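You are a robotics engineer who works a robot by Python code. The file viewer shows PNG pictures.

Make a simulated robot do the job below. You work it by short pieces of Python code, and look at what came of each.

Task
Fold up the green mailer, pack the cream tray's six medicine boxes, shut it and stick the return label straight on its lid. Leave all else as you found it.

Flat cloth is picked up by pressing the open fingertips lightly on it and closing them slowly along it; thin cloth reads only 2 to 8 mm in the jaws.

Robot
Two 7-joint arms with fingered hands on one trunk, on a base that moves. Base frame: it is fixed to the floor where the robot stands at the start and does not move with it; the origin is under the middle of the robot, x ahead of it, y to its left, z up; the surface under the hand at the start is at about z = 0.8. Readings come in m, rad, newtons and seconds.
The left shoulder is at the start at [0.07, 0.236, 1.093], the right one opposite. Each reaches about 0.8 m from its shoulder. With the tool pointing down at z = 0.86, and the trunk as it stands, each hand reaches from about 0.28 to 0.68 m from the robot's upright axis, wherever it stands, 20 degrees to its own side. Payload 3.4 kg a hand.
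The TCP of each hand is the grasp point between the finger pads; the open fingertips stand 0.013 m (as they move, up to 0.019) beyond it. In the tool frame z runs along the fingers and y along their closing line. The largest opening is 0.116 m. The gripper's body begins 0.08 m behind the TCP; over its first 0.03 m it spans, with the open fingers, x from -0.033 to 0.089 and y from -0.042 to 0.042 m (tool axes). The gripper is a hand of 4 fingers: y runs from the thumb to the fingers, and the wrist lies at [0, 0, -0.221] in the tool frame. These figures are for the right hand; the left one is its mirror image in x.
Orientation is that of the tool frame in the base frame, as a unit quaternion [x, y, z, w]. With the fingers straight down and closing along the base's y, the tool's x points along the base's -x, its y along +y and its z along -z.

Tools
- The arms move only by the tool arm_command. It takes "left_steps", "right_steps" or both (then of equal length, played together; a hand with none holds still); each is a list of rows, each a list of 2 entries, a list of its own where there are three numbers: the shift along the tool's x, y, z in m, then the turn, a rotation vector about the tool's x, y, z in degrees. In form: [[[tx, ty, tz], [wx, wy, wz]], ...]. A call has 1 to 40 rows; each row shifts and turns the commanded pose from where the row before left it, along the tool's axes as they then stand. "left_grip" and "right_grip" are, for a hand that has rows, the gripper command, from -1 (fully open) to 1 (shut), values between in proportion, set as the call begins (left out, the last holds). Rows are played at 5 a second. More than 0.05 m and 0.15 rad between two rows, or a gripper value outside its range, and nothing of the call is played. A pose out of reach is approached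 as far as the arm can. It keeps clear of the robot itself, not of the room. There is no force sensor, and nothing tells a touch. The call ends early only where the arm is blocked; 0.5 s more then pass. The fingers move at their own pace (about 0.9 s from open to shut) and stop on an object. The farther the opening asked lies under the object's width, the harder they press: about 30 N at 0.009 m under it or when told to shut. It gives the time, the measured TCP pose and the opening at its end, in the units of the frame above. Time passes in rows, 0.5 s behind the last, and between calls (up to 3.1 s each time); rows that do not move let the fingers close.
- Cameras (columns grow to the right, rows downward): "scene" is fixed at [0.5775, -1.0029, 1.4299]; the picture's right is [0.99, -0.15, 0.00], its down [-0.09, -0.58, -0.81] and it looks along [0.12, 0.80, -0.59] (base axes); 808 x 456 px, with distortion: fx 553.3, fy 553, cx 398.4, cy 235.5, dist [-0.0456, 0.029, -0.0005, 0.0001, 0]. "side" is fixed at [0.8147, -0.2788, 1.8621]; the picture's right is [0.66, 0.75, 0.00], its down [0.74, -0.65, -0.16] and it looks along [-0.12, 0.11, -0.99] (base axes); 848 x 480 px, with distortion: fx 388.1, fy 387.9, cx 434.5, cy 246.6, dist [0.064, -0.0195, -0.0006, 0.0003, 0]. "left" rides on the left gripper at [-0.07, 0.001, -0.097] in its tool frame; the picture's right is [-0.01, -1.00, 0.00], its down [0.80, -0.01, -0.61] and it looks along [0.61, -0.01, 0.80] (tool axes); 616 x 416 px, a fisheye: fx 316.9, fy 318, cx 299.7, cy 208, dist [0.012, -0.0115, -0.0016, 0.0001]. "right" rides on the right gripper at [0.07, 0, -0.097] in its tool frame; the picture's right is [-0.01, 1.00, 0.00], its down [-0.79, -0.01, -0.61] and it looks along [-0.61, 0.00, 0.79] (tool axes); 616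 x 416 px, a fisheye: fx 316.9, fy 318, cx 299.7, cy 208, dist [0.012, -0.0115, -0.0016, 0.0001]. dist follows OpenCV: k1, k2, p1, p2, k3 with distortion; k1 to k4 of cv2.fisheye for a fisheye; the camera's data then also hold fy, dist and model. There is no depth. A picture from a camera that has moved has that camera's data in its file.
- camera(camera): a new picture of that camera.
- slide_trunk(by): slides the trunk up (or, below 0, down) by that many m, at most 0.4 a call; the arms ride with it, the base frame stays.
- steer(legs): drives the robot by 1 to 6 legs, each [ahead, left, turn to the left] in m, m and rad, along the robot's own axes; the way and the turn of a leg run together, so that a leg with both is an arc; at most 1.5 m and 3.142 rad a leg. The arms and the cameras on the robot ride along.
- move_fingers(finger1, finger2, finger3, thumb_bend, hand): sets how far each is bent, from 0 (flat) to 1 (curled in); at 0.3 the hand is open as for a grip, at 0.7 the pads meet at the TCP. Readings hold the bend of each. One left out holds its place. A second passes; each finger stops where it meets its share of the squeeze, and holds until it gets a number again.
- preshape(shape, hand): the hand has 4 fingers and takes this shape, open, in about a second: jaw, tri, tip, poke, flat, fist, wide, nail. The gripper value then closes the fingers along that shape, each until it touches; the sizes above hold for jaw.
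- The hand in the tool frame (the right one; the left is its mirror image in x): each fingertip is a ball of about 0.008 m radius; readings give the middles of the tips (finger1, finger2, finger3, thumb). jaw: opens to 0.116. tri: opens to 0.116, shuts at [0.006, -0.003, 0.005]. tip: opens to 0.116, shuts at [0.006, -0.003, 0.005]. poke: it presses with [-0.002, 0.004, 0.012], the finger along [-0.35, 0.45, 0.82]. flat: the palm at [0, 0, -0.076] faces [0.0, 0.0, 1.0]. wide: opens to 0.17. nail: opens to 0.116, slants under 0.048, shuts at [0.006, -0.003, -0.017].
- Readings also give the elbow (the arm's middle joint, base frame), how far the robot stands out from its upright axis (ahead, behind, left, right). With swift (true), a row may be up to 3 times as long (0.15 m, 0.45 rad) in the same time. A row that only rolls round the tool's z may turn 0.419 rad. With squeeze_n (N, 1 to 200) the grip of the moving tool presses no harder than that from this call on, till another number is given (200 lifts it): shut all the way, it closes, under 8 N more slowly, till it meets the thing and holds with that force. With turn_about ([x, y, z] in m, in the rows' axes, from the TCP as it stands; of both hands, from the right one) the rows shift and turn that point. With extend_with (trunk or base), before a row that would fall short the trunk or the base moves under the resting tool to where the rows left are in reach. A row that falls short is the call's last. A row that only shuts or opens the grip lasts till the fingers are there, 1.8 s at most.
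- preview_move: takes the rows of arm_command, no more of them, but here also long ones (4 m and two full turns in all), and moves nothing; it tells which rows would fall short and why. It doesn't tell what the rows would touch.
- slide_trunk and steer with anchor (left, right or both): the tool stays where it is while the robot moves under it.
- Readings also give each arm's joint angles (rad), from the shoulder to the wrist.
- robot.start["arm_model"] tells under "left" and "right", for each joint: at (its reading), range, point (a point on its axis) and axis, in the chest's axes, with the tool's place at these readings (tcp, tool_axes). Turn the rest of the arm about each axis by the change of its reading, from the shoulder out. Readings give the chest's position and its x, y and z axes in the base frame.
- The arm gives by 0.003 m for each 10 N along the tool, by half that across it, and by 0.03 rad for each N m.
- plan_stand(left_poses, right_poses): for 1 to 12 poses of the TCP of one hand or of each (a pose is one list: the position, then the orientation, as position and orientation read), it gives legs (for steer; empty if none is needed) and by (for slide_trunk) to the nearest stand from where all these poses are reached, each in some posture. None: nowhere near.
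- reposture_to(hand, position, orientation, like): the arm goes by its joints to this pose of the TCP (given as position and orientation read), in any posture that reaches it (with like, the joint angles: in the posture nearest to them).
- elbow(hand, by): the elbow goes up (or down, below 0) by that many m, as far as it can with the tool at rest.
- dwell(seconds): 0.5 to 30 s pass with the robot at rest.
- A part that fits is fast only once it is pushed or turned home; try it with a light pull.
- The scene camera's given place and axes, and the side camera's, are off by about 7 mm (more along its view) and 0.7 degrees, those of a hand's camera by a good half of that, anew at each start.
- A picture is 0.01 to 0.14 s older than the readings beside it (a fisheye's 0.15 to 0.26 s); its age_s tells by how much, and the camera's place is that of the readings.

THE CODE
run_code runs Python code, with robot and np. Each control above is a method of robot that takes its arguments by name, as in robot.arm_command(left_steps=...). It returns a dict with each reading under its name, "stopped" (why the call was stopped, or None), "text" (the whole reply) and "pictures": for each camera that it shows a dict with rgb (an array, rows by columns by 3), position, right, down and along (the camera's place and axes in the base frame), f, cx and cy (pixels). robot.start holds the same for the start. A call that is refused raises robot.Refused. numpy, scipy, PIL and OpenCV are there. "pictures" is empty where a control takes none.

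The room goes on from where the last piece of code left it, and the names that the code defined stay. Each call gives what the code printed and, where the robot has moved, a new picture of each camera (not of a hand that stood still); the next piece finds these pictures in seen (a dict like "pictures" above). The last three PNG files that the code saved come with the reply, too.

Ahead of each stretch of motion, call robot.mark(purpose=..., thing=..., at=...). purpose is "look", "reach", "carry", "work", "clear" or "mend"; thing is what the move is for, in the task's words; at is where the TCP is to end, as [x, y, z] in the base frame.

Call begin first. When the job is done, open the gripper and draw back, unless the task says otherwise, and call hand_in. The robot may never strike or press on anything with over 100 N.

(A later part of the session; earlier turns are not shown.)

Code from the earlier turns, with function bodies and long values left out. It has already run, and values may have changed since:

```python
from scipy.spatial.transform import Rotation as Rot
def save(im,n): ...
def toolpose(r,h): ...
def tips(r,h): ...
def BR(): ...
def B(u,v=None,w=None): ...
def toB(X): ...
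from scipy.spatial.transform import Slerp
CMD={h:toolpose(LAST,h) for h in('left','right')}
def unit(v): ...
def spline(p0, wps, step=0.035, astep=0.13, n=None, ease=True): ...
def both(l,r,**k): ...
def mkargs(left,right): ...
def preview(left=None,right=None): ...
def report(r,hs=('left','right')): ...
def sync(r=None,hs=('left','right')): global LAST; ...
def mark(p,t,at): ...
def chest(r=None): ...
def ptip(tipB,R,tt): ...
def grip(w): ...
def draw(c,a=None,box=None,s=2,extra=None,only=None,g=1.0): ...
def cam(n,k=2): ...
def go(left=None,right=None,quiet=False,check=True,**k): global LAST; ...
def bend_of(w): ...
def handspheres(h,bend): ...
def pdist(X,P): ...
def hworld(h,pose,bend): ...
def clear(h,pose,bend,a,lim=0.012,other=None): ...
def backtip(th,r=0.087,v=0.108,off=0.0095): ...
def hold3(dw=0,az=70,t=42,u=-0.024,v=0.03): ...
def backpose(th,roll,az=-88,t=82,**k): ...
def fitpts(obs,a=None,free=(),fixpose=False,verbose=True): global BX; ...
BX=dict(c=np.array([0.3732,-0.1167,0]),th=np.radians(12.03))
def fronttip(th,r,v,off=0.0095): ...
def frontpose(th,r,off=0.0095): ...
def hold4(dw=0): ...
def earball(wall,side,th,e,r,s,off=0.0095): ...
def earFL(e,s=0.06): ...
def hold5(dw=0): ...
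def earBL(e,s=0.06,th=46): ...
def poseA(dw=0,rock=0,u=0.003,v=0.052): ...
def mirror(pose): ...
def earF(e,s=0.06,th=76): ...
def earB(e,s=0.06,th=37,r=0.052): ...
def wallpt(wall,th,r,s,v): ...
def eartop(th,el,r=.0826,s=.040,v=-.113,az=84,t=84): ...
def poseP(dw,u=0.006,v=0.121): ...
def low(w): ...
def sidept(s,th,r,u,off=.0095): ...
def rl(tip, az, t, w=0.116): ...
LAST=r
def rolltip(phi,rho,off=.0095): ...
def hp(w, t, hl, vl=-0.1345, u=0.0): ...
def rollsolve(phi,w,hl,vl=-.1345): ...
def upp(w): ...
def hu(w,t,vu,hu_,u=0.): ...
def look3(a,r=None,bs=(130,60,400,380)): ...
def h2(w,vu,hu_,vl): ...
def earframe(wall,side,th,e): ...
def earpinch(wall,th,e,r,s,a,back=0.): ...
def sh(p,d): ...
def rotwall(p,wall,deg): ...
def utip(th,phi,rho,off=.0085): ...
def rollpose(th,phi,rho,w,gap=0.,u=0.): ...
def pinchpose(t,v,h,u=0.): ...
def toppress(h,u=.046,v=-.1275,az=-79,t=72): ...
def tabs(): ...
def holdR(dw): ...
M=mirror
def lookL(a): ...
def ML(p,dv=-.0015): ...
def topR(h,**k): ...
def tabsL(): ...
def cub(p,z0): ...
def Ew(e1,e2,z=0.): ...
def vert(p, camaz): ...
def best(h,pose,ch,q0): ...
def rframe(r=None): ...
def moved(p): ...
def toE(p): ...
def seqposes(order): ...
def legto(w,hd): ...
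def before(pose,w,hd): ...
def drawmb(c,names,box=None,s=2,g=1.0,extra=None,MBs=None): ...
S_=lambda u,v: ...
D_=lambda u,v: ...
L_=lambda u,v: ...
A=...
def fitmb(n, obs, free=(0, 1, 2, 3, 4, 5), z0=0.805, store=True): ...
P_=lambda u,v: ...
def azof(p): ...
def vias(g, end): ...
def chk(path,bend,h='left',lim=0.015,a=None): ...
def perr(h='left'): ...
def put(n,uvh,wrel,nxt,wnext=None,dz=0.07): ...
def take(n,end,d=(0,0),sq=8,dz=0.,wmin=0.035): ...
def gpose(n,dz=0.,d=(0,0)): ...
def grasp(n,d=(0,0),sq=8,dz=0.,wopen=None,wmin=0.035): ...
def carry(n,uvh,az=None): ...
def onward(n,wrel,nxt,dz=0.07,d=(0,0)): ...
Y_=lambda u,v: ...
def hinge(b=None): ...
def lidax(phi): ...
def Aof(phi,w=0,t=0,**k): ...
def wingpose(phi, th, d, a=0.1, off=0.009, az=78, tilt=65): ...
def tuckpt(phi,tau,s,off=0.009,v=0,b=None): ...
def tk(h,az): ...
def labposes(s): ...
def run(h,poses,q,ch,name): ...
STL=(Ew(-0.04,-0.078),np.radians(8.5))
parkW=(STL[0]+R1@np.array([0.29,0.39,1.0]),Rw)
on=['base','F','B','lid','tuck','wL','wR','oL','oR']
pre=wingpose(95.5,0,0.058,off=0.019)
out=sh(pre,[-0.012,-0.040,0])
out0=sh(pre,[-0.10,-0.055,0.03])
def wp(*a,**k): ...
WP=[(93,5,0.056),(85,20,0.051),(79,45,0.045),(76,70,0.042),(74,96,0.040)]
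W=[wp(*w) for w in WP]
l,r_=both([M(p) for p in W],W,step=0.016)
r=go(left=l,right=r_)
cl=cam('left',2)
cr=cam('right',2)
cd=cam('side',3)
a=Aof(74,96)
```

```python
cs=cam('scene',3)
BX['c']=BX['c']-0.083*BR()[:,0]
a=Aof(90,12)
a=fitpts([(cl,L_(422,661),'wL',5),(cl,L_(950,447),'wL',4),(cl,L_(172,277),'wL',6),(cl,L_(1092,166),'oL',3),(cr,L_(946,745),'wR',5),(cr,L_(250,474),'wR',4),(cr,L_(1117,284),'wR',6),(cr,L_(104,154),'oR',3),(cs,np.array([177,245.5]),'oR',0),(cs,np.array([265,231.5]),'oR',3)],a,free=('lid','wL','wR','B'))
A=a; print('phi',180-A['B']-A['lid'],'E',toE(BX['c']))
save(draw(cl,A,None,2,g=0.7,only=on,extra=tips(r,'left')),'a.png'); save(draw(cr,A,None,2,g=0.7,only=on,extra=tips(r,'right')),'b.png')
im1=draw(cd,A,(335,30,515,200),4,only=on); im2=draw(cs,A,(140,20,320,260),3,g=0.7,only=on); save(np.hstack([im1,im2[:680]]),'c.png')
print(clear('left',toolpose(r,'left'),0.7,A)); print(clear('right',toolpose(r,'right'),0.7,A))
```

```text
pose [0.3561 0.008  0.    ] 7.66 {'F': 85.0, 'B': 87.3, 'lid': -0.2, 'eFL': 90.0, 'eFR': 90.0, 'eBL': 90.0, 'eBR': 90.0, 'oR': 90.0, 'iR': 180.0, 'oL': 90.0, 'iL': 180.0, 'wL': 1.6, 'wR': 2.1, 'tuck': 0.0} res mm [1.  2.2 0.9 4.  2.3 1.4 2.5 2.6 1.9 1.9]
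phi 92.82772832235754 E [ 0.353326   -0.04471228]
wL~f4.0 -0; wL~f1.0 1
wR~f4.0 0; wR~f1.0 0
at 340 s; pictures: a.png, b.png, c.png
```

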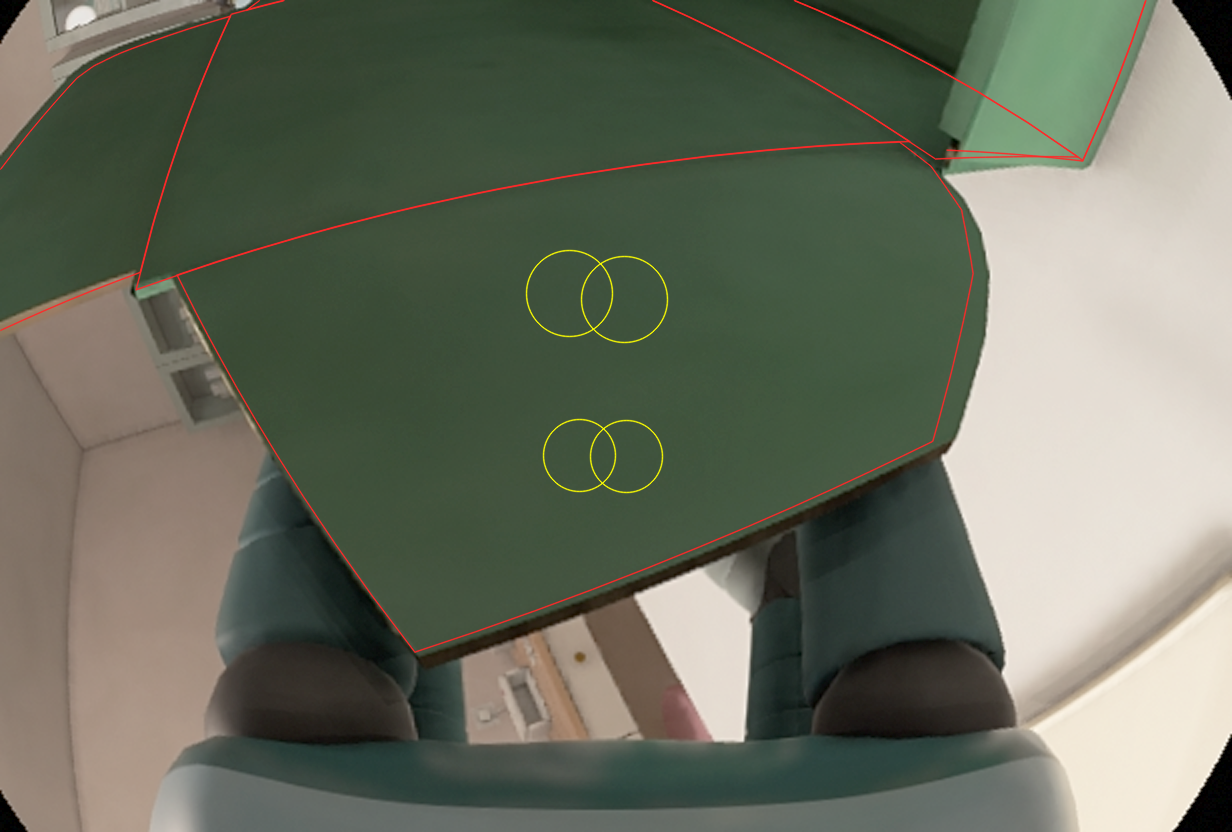

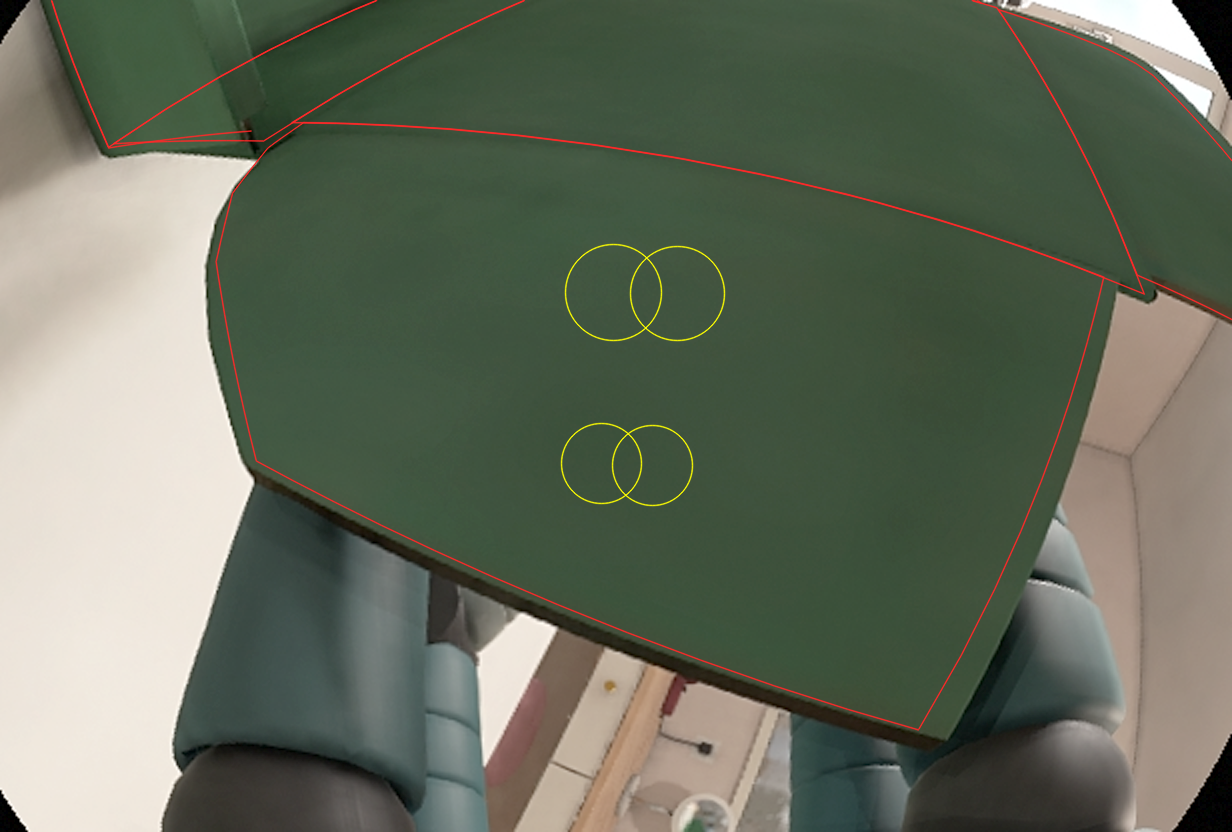

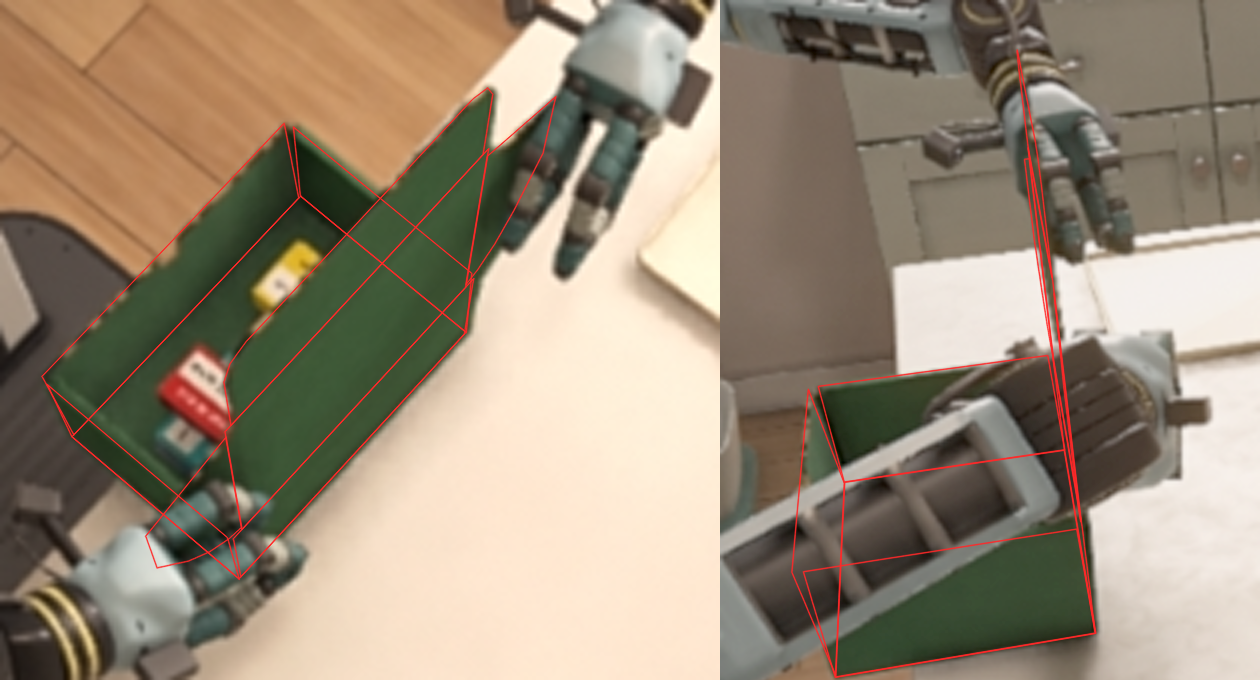

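```python
A.update(wL=1,wR=1)
PHI=180-A['B']-A['lid']
def wpinch(phi,th,d=0.047,a=0.095,up=1,dip=12,lag=0,back=0.):   # right hand on the right wing
    ea,en=lidax(phi); eo=np.array([0,-1.,0]); t=np.radians(th); ed=np.cos(t)*eo+np.sin(t)*en
    c=hinge()+a*ea+0.114*eo+(d+back)*ed
    t2=np.radians(th-lag); e2=np.cos(t2)*eo+np.sin(t2)*en; k=np.radians(dip); z=-np.cos(k)*e2-np.sin(k)*ea; x=up*(np.cos(k)*ea-np.sin(k)*e2)
    return ptip(c,BR()@np.c_[x,np.cross(z,x),z],[0,0,0.004])
def tpinch(phi,tau,s=0.046,v=0.088,up=1,back=0.):   # given for the right hand on the tuck's right end
    ea,en=lidax(phi); t=np.radians(tau); es=np.cos(t)*ea+np.sin(t)*en; c=hinge()+0.1585*ea+s*es+[0,-v-back,0]
    z=np.array([0,1.,0]); x=up*es; return ptip(c,BR()@np.c_[x,np.cross(z,x),z],[0,0,0.004])
ch=chest(); qR=np.array(LAST['right_joint angles']); qL=np.array(LAST['left_joint angles'])
def du(p,x): return sh(p,[x,0,0])
for up in(1,-1):
    print('up',up)
    Rs=[CMD['right'],sh(CMD['right'],[0.005,-0.085,0]),wpinch(PHI,0,up=up,back=0.045),wpinch(PHI,0,up=up),du(wpinch(PHI,0,up=up),0.052)]+[du(wpinch(PHI,t,up=up,lag=t*0.1),0.052+t/3000) for t in(30,60,90)]
    q=run('right',Rs[:5],qR,ch,'pinch'); run('right',Rs[4:],q,ch,'fold')
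    for upw in(1,-1):
        Ls=[CMD['left'],sh(CMD['left'],[0.005,0.085,0.02]),M(tpinch(PHI,0,up=up,back=0.05)),M(tpinch(PHI,0,up=up))]+[M(du(tpinch(PHI,t,up=up),0.052)) for t in(0,50,100)]
        q=run('left',Ls,qL,ch,'tuck')
        L2=[Ls[-1],M(du(tpinch(PHI,100,up=up,back=0.12),0.052))]+[M(du(p,0.052)) for p in(wpinch(PHI,0,up=upw,back=0.045),wpinch(PHI,0,up=upw))]+[M(du(wpinch(PHI,t,up=upw,lag=t*0.1),0.052+t/3000)) for t in(30,60,90)]
        run('left',L2,q,ch,'wing up=%d'%upw)
for t in(0,50,100): print(t,clear('left',M(tpinch(PHI,t)),0.69,dict(A,tuck=t),0.012))
for up in(1,-1):
  for t in(0,60,90): print(up,t,clear('right',wpinch(PHI,t,up=up,lag=0.1*t),0.69,dict(A,wR=t,wL=t,tuck=55),0.015,other=('left',M(wpinch(PHI,t,up=up,lag=0.1*t)),0.69)))
```

```text
up 1
    pinch right err 0 min margin j7 0.14 q4 1.27-1.70 [ 1.47  0.87 -1.96  1.27  0.07  1.13  2.77] elbowE [ 0.23 -0.51] 1.16
    fold right err 1 min margin j4 0.21 q4 1.27-2.30 [-0.05  0.28 -0.59  2.26 -0.49 -0.93  2.23] elbowE [ 0.05 -0.37] 0.92
    tuck left err 0 min margin j7 0.12 q4 1.29-1.59 [ 1.18  1.02 -1.5   1.48 -0.05  1.13  1.13] elbowE [0.19 0.38] 1.13
    wing up=1 left err 2 min margin j4 0.19 q4 0.89-2.33 [-0.14  0.41 -0.36  2.33 -0.22 -0.81  2.11] elbowE [0.02 0.26] 0.93
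    tuck left err 0 min margin j7 0.12 q4 1.29-1.59 [ 1.18  1.02 -1.5   1.48 -0.05  1.13  1.13] elbowE [0.19 0.38] 1.13
    wing up=-1 left err 0 min margin j4 0.19 q4 0.89-2.33 [ 0.28  0.91 -0.83  2.33 -0.35 -0.97 -0.35] elbowE [0.1  0.36] 1.02
up -1
    pinch right err 0 min margin j6 0.63 q4 1.27-1.70 [ 0.66  0.68 -0.57  1.27 -0.95  1.36  0.15] elbowE [ 0.19 -0.47] 1.03
    fold right err 43 min margin j2 0.00 q4 1.27-2.30 [-0.4  -0.4  -0.18  2.25 -2.86  0.58  0.89] elbowE [-0.04 -0.2 ] 0.95
    tuck left err 0 min margin j6 0.69 q4 1.29-1.59 [ 0.52  0.73 -0.47  1.48 -0.76  1.31 -1.57] elbowE [0.16 0.33] 1.02
    wing up=1 left err 13 min margin j2 0.00 q4 0.90-2.33 [-0.32 -0.4  -0.03  2.32 -2.86  0.77 -2.22] elbowE [-0.02  0.05] 0.94
    tuck left err 0 min margin j6 0.69 q4 1.29-1.59 [ 0.52  0.73 -0.47  1.48 -0.76  1.31 -1.57] elbowE [0.16 0.33] 1.02
    wing up=-1 left err 0 min margin j4 0.19 q4 0.89-2.33 [ 0.38  0.96 -0.93  2.33 -0.35 -0.99 -0.27] elbowE [0.11 0.37] 1.03
0 tuck~f4.tip 1; tuck~f3.tip 1
50 tuck~f2.tip 1; tuck~f1.tip 1
100 lid~f3.1 12; wL~palm 6; wL~f3.0 8; tuck~f3.tip 1; tuck~f4.tip 1
1 0 wR~f1.tip 1; wR~f2.tip 1
1 60 wR~f1.tip 0; wR~f3.tip 1
1 90 wR~f1.tip 0; wR~f3.tip 0
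-1 0 wR~f3.tip 1; wR~f4.tip 1
-1 60 wR~f3.tip 0; wR~f1.tip 1
-1 90 wR~f3.tip 0; wR~f1.tip 0
at 340 s; pictures: none, as the robot has not moved
```

```python
def pv(h,W,step=0.1,astep=0.3):
    path=spline(CMD[h],W,n=min(40,len(spline(CMD[h],W,step=0.05,astep=0.14))),ease=False)
    t=robot.preview_move(**mkargs(**{'left':path if h=='left' else None,'right':path if h=='right' else None}))['text']; print(h,len(path),t.split('fingertips')[0][:600])
for up in(1,-1):
    print('up',up)
    Rs=[sh(CMD['right'],[0.005,-0.085,0]),wpinch(PHI,0,up=up,back=0.045),wpinch(PHI,0,up=up),du(wpinch(PHI,0,up=up),0.052)]+[du(wpinch(PHI,t,up=up,lag=t*0.1),0.052+t/3000) for t in(30,60,90)]
    pv('right',Rs)
    Ls=[sh(CMD['left'],[0.005,0.085,0.02]),M(tpinch(PHI,0,back=0.05)),M(tpinch(PHI,0))]+[M(du(tpinch(PHI,t),0.052)) for t in(0,50,100)]
    L2=[M(du(tpinch(PHI,100,back=0.12),0.052))]+[M(du(p,0.052)) for p in(wpinch(PHI,0,up=up,back=0.045),wpinch(PHI,0,up=up))]+[M(du(wpinch(PHI,t,up=up,lag=t*0.1),0.052+t/3000)) for t in(30,60,90)]
    pv('left',Ls); pv('left',Ls+L2)
print({k:v for k,v in LAST.items() if 'allow' in k})
```

```text
up 1
right 27 every row is in reach
right 
left 33 every row is in reach
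left 
left 40 every row is in reach
left 
up -1
right 27 every row is in reach
right 
left 33 every row is in reach
left 
left 40 every row is in reach
left 
{"left joints allow a turn about the tool's z of": [4.887, -1.396], "right joints allow a turn about the tool's z of": [1.047, -5.061]}
at 343 s; pictures: scene, side
```

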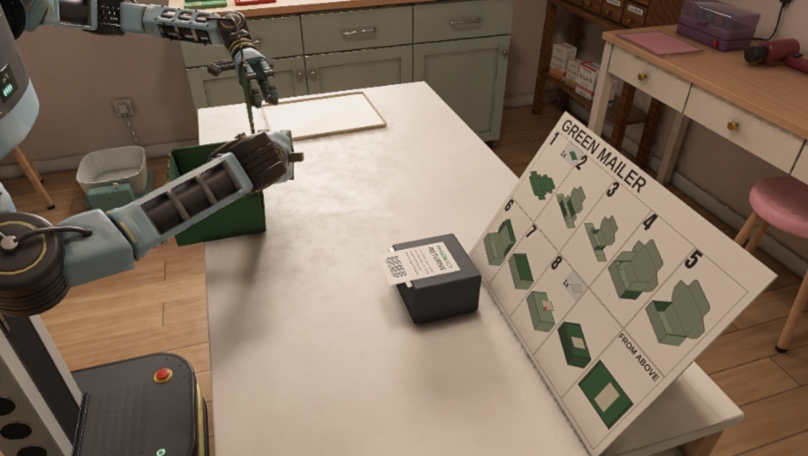

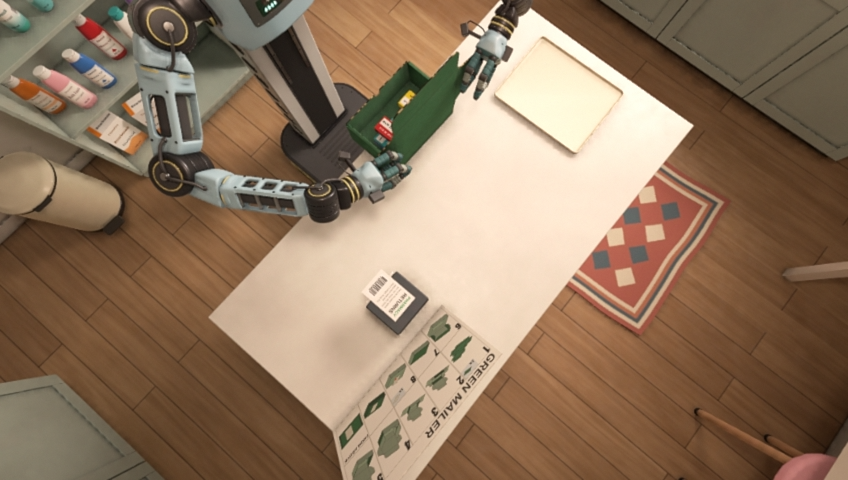

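```python
def mixR(a,b,t): return Slerp([0,1],Rot.from_matrix([a,b]))(t).as_matrix()
pR=wpinch(PHI,0,up=-1); bR=wpinch(PHI,0,up=-1,back=0.045); c0=CMD['right']
Rs=[sh(c0,[0.010,-0.008,0]),(sh(c0,[0.008,-0.072,0.002])[0],mixR(c0[1],bR[1],0.3)),bR,pR]
pL=M(tpinch(PHI,0)); bL=M(tpinch(PHI,0,back=0.05)); c1=CMD['left']
Ls=[sh(c1,[0.010,0.008,0]),(sh(c1,[0.016,0.02,0.075])[0],mixR(c1[1],bL[1],0.15)),(sh(bL,[0.012,0.012,0.006])[0],mixR(c1[1],bL[1],0.8)),bL,pL]
l,r_=both(Ls,Rs,step=0.03); chk(l,0.56,'left',0.008); chk(r_,0.56,'right',0.008); preview(l,r_)
```

```text
rows 17 forearm clearance 0.107
2 [ 0.138 -0.177  0.163] wR~f1.1 8
7 [ 0.127 -0.208  0.169] wR~f1.tip 8
10 [ 0.108 -0.211  0.174] wR~f2.tip 7
rows 17 forearm clearance 0.115
every row is in reach
left fingertips at the last pose, as now bent (base frame): [[0.445, 0.107, 1.105], [0.442, 0.108, 1.067], [0.433, 0.106, 1.067], [0.435, 0.107, 1.105]]
right fingertips at the last pose, as now bent (base frame): [[0.458, -0.144, 0.958], [0.462, -0.135, 0.995], [0.472, -0.134, 0.995], [0.469, -0.143, 0.958]]
at 345 s; pictures: scene, side
```

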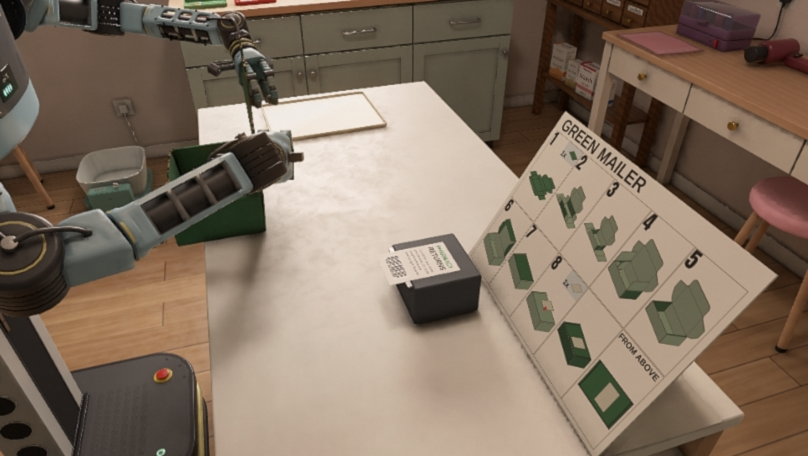

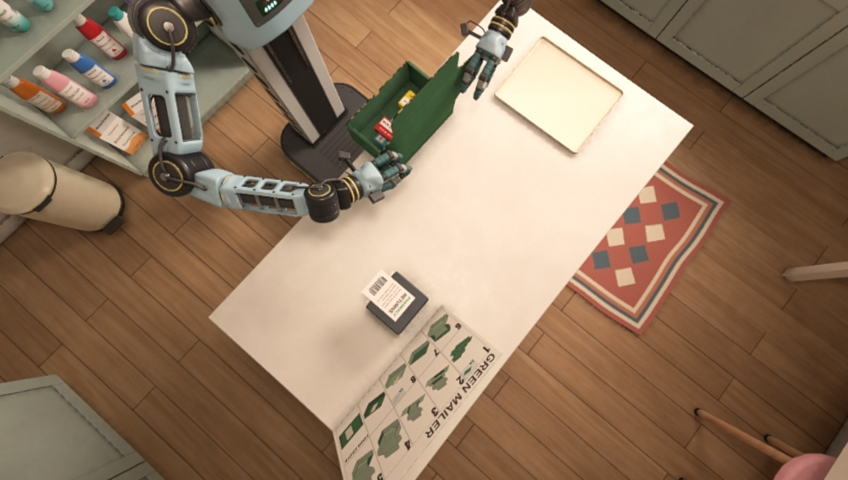

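```python
Rs=[sh(c0,[0.013,-0.008,0]),(sh(c0,[0.012,-0.076,0.002])[0],mixR(c0[1],bR[1],0.3)),sh(bR,[0.003,-0.004,0]),sh(pR,[0.003,0,0])]
Ls=[sh(c1,[0.013,0.008,0]),(sh(c1,[0.02,0.022,0.075])[0],mixR(c1[1],bL[1],0.15)),(sh(bL,[0.018,0.016,0.006])[0],mixR(c1[1],bL[1],0.8)),sh(bL,[0.005,0,0]),sh(pL,[0.005,0,0])]
l,r_=both(Ls,Rs,step=0.03); chk(l,0.53,'left',0.005); chk(r_,0.53,'right',0.005)
mark('mend','green mailer lid wing and tuck flap',pR[0]); r=go(left=l,right=r_,left_grip=grip(0.05),right_grip=grip(0.05),squeeze_n=200)
cl=cam('left',2); cr=cam('right',2); cd=cam('side',3); cs=cam('scene',2)
save(draw(cl,A,None,2,g=0.7,only=on),'a.png'); save(draw(cr,A,None,2,g=0.7,only=on),'b.png')
im1=draw(cd,A,(335,30,515,200),4,only=on); im2=draw(cs,A,(140,20,320,260),3,g=0.7,only=on); save(np.hstack([im1,im2[:680]]),'c.png')
```

```text
rows 17 forearm clearance 0.107
rows 17 forearm clearance 0.114
left at [0.4423 0.1114 1.0856] box [0.0993 0.091  0.2846] err mm [-0.3 -1.  -1.1] deg 0.4 w 0.0491 q [ 1.22  1.07 -1.41  1.57 -0.09  1.09  3.02]
right at [ 0.4706 -0.1412  0.9762] box [ 0.0936 -0.1631  0.1752] err mm [ 1.4  1.8 -1.9] deg 0.4 w 0.0486 q [ 0.42  0.73 -0.39  1.54 -1.01  1.33  0.24]
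at 349 s; pictures: scene, right, left, side, a.png, b.png, c.png
```

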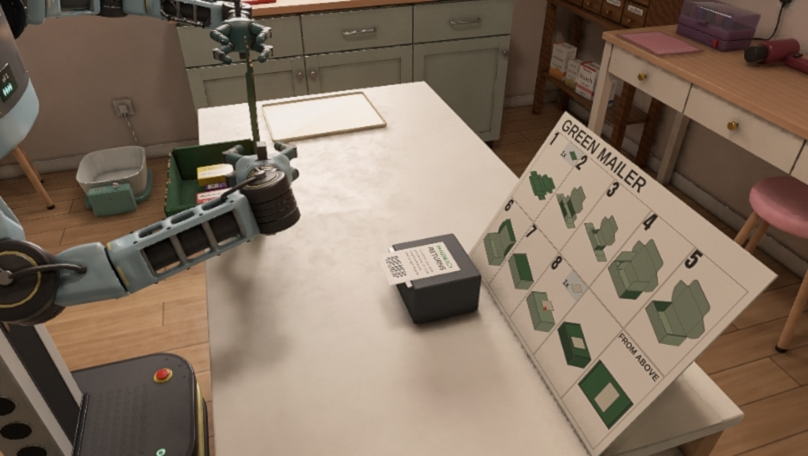

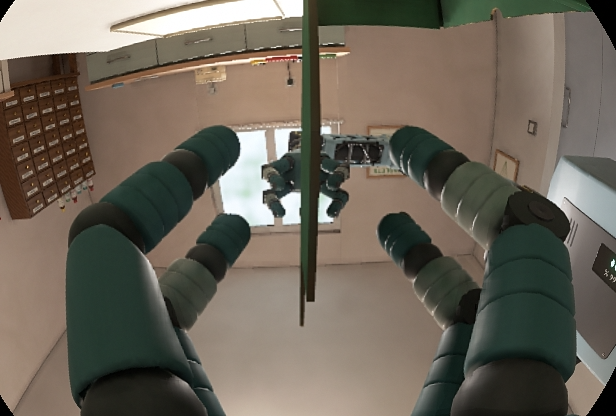

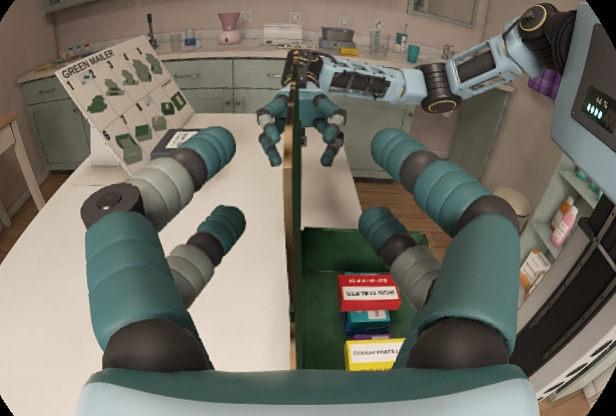

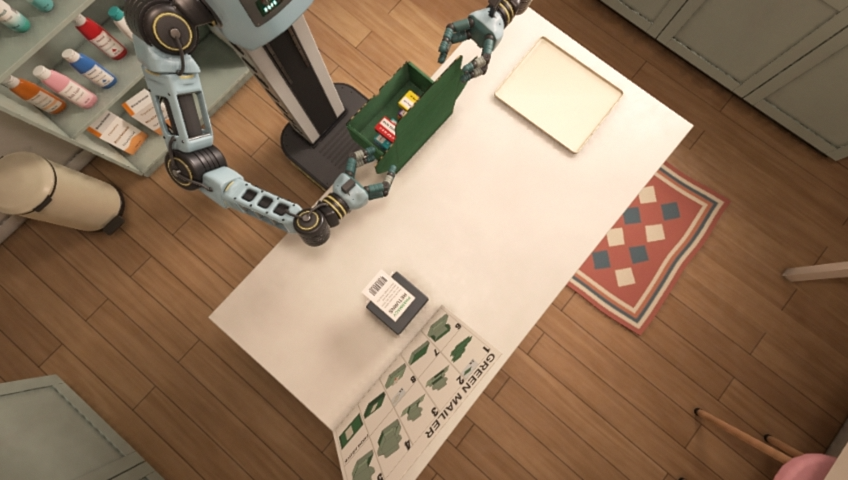

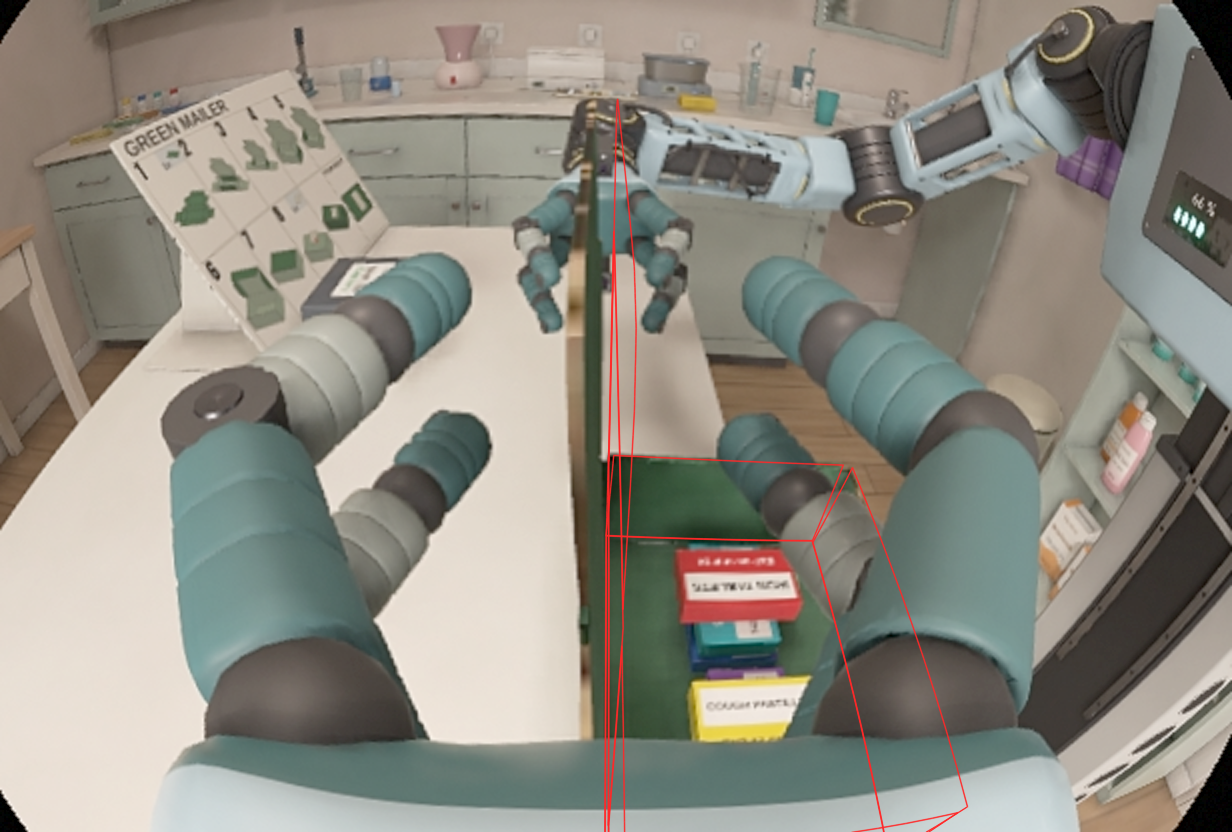

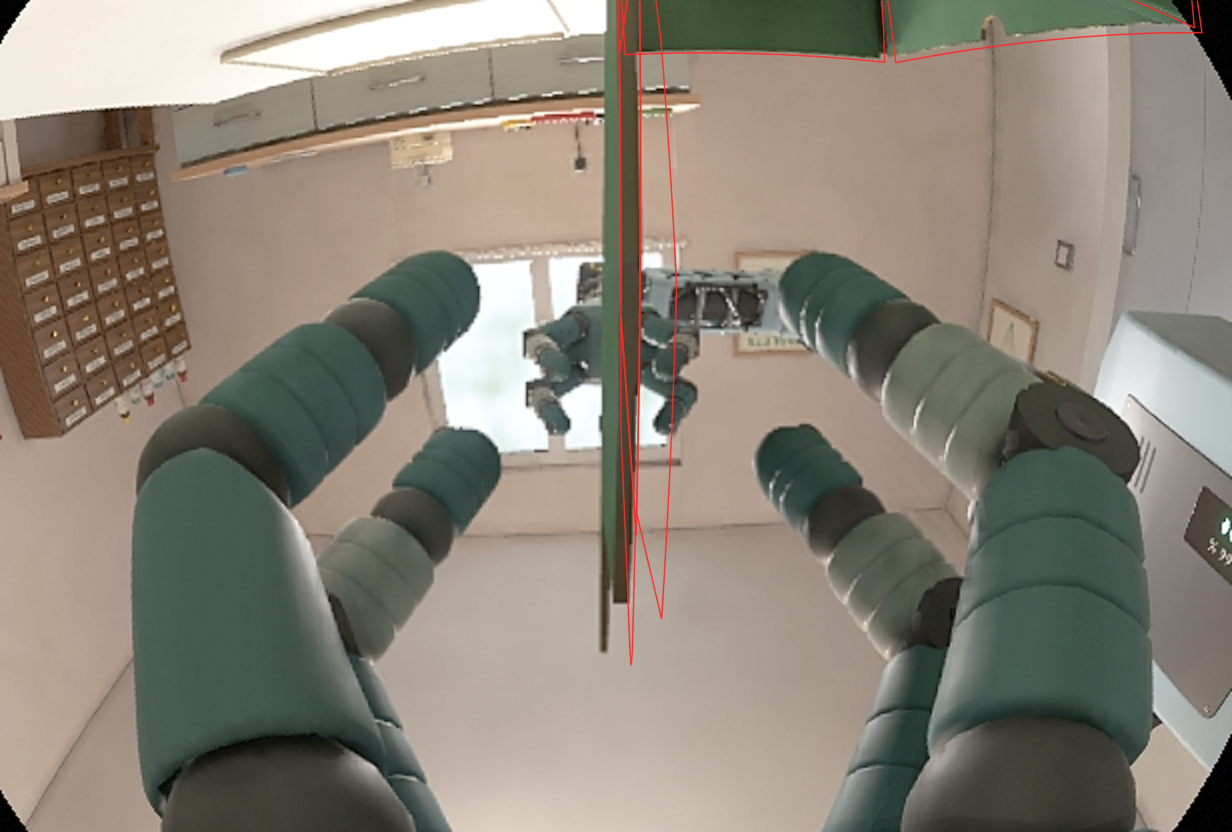

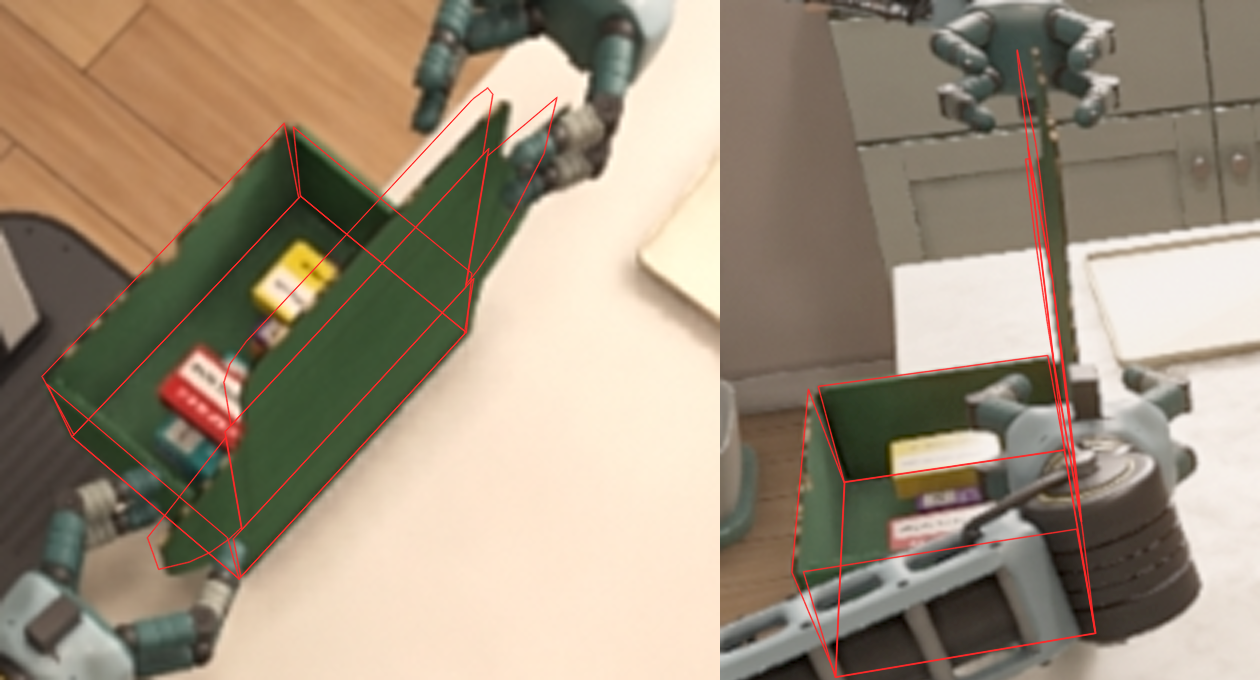

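```python
A.update(B=85.4,wL=0,wR=0); PHI=180-A['B']-A['lid']
l0=sh(CMD['left'],[0.0035,0,0]); r0=CMD['right']
mark('mend','green mailer',sh(r0,[0.055,0,0])[0])
r=go(left=[l0],right=[r0],left_grip=1,right_grip=1,squeeze_n=16,quiet=True)
r=go(left=[l0],right=[r0],quiet=True) if max(r['left_width'],r['right_width'])>0.006 else r
print(r['left_width'],r['right_width']); print(np.round(toB(tips(r,'left')),4)); print(np.round(toB(tips(r,'right')),4))
if max(r['left_width'],r['right_width'])>0.008: raise RuntimeError('not closed')
l,r_=both([sh(l0,[0.056,0,0])],[sh(r0,[0.056,0,0])],step=0.02); r=go(left=l,right=r_)
BX['c']=BX['c']+0.0545*BR()[:,0]; A.update(B=84.5); PHI=180-A['B']-A['lid']
cl=cam('left',2); cr=cam('right',2); cd=cam('side',3); cs=cam('scene',2)
save(draw(cl,A,None,2,g=0.7,only=on),'a.png'); save(draw(cr,A,None,2,g=0.7,only=on),'b.png')
im1=draw(cd,A,(345,40,525,210),4,only=on); im2=draw(cs,A,(160,20,340,260),3,g=0.7,only=on); save(np.hstack([im1,im2[:680]]),'c.png')
```

```text
0.0 0.0003
[[0.1169 0.0867 0.3028]
 [0.1135 0.0862 0.2652]
 [0.0939 0.0867 0.2662]
 [0.0978 0.0864 0.3039]]
[[ 0.0816 -0.163   0.1564]
 [ 0.086  -0.1543  0.1939]
 [ 0.1034 -0.1546  0.1916]
 [ 0.1002 -0.1616  0.1552]]
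left at [0.5005 0.1193 1.0867] box [0.158  0.0911 0.2857] err mm [-1.1 -0.9  0. ] deg 0.3 w 0.0 q [ 1.33  0.86 -1.51  1.23 -0.05  1.22  3.01]
right at [ 0.5259 -0.1358  0.9761] box [ 0.1492 -0.1651  0.1751] err mm [ 1.  -0.2 -2. ] deg 0.3 w 0.0003 q [ 0.64  0.6  -0.47  1.24 -1.05  1.42  0.18]
at 352 s; pictures: scene, right, left, side, a.png, b.png, c.png
```

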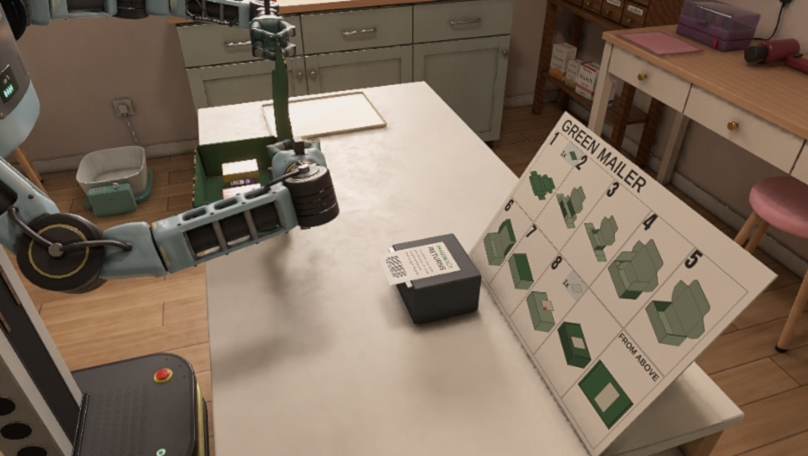

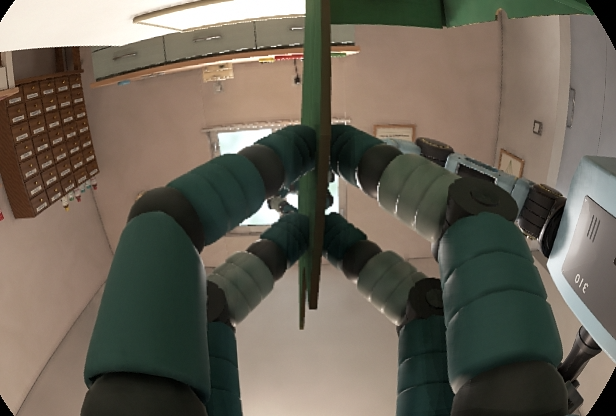

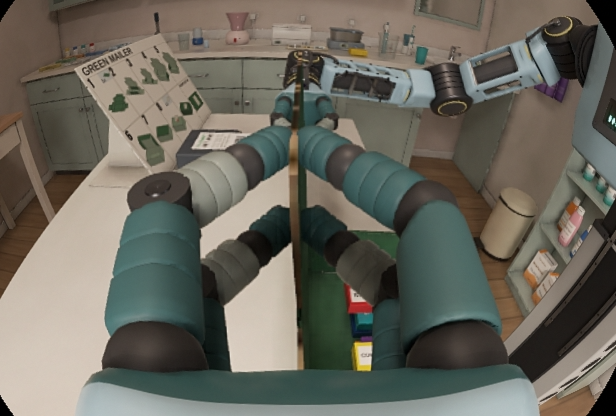

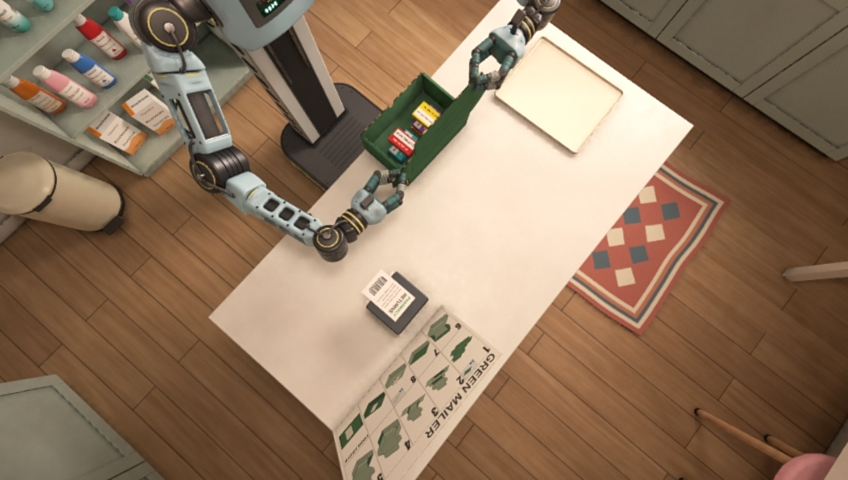

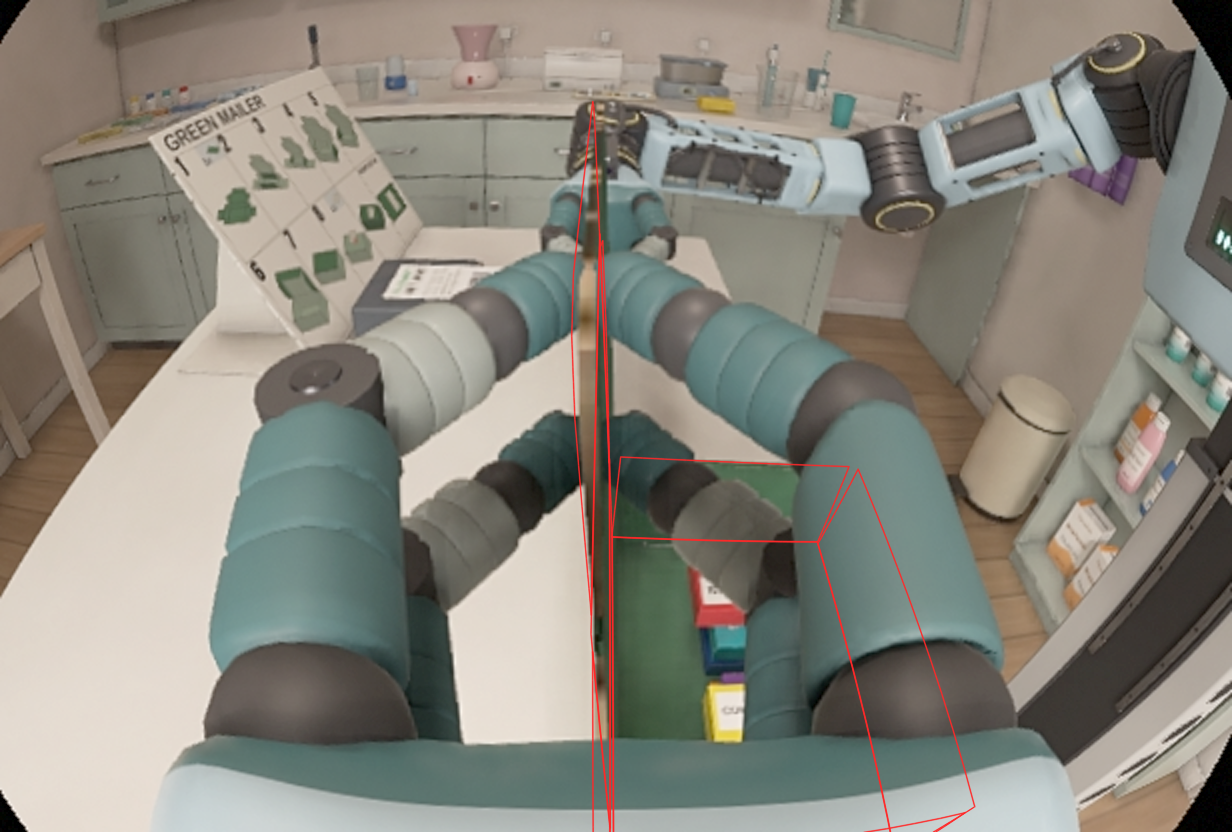

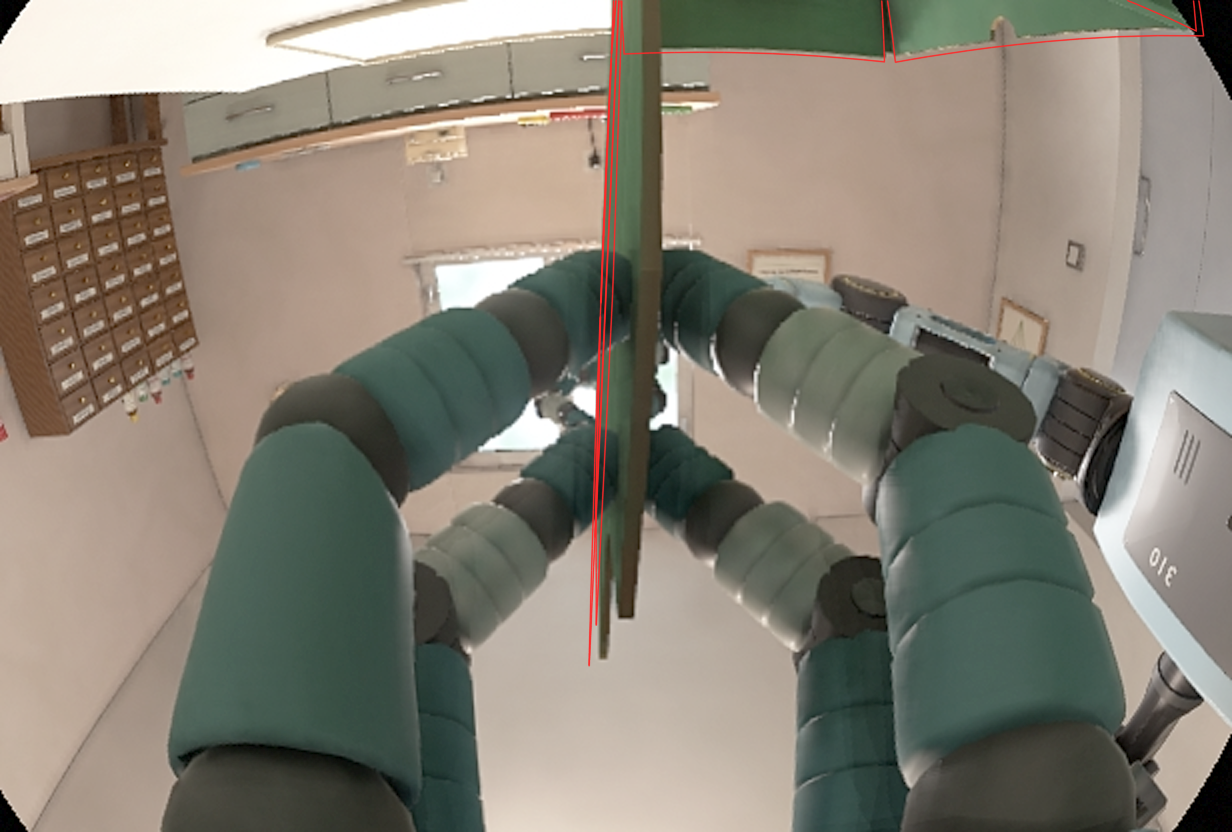

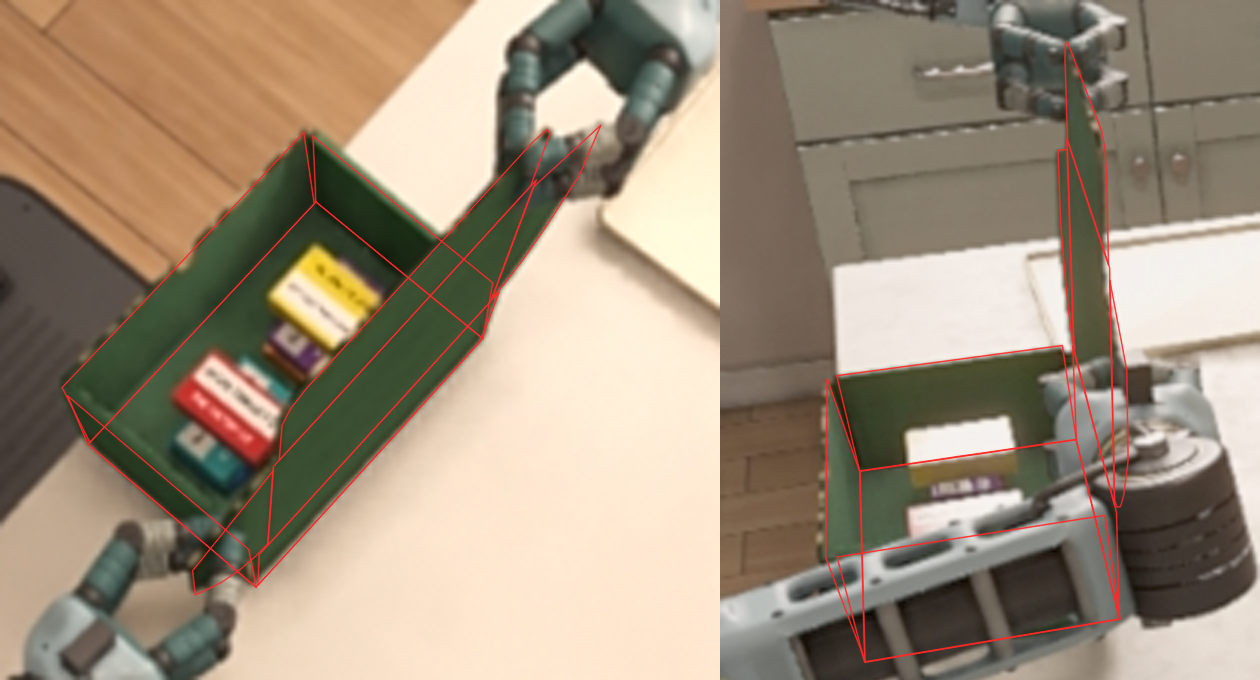

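```python
def rotabout(p,cB,axB,deg):
    c=B(cB); R=Rot.from_rotvec(np.radians(deg)*(BR()@unit(np.array(axB,float)))).as_matrix(); return (c+R@(p[0]-c),R@p[1])
T=toB(tips(LAST,'left')); m=T.mean(0); dv=unit((T[0]+T[3]-T[1]-T[2])*[1,0,1]); CR=m-dv*(m[2]-0.239)/dv[2]; print(m,dv,CR)
LT0=CMD['left']
path=[rotabout(LT0,CR,[0,1,0],-t) for t in(4,11,19,27,35,42,45)]
mark('work','green mailer tuck flap',path[-1][0]); r=go(left=path)
cl=cam('left',2); cr=cam('right',2); cd=cam('side',3); cs=cam('scene',2); a=dict(A,tuck=45)
save(draw(cl,a,None,2,g=0.7,only=on),'a.png'); save(draw(cr,a,None,2,g=0.7,only=on),'b.png')
im1=draw(cd,a,(345,40,525,210),4,only=on); im2=draw(cs,a,(160,20,340,260),3,g=0.7,only=on); save(np.hstack([im1,im2[:680]]),'c.png')
```

```text
[0.10596376 0.08683424 0.2857305 ] [ 0.10198206 -0.          0.99478624] [0.10117311 0.08683424 0.239     ]
left at [0.4686 0.1151 1.0756] box [0.0713 0.0911 0.2746] err mm [ 0.7 -0.9  0.2] deg 0.6 w 0.0 q [ 1.17  0.97 -1.35  1.42 -0.14  1.15  2.26]
at 354 s; pictures: scene, left, side, a.png, b.png, c.png
```

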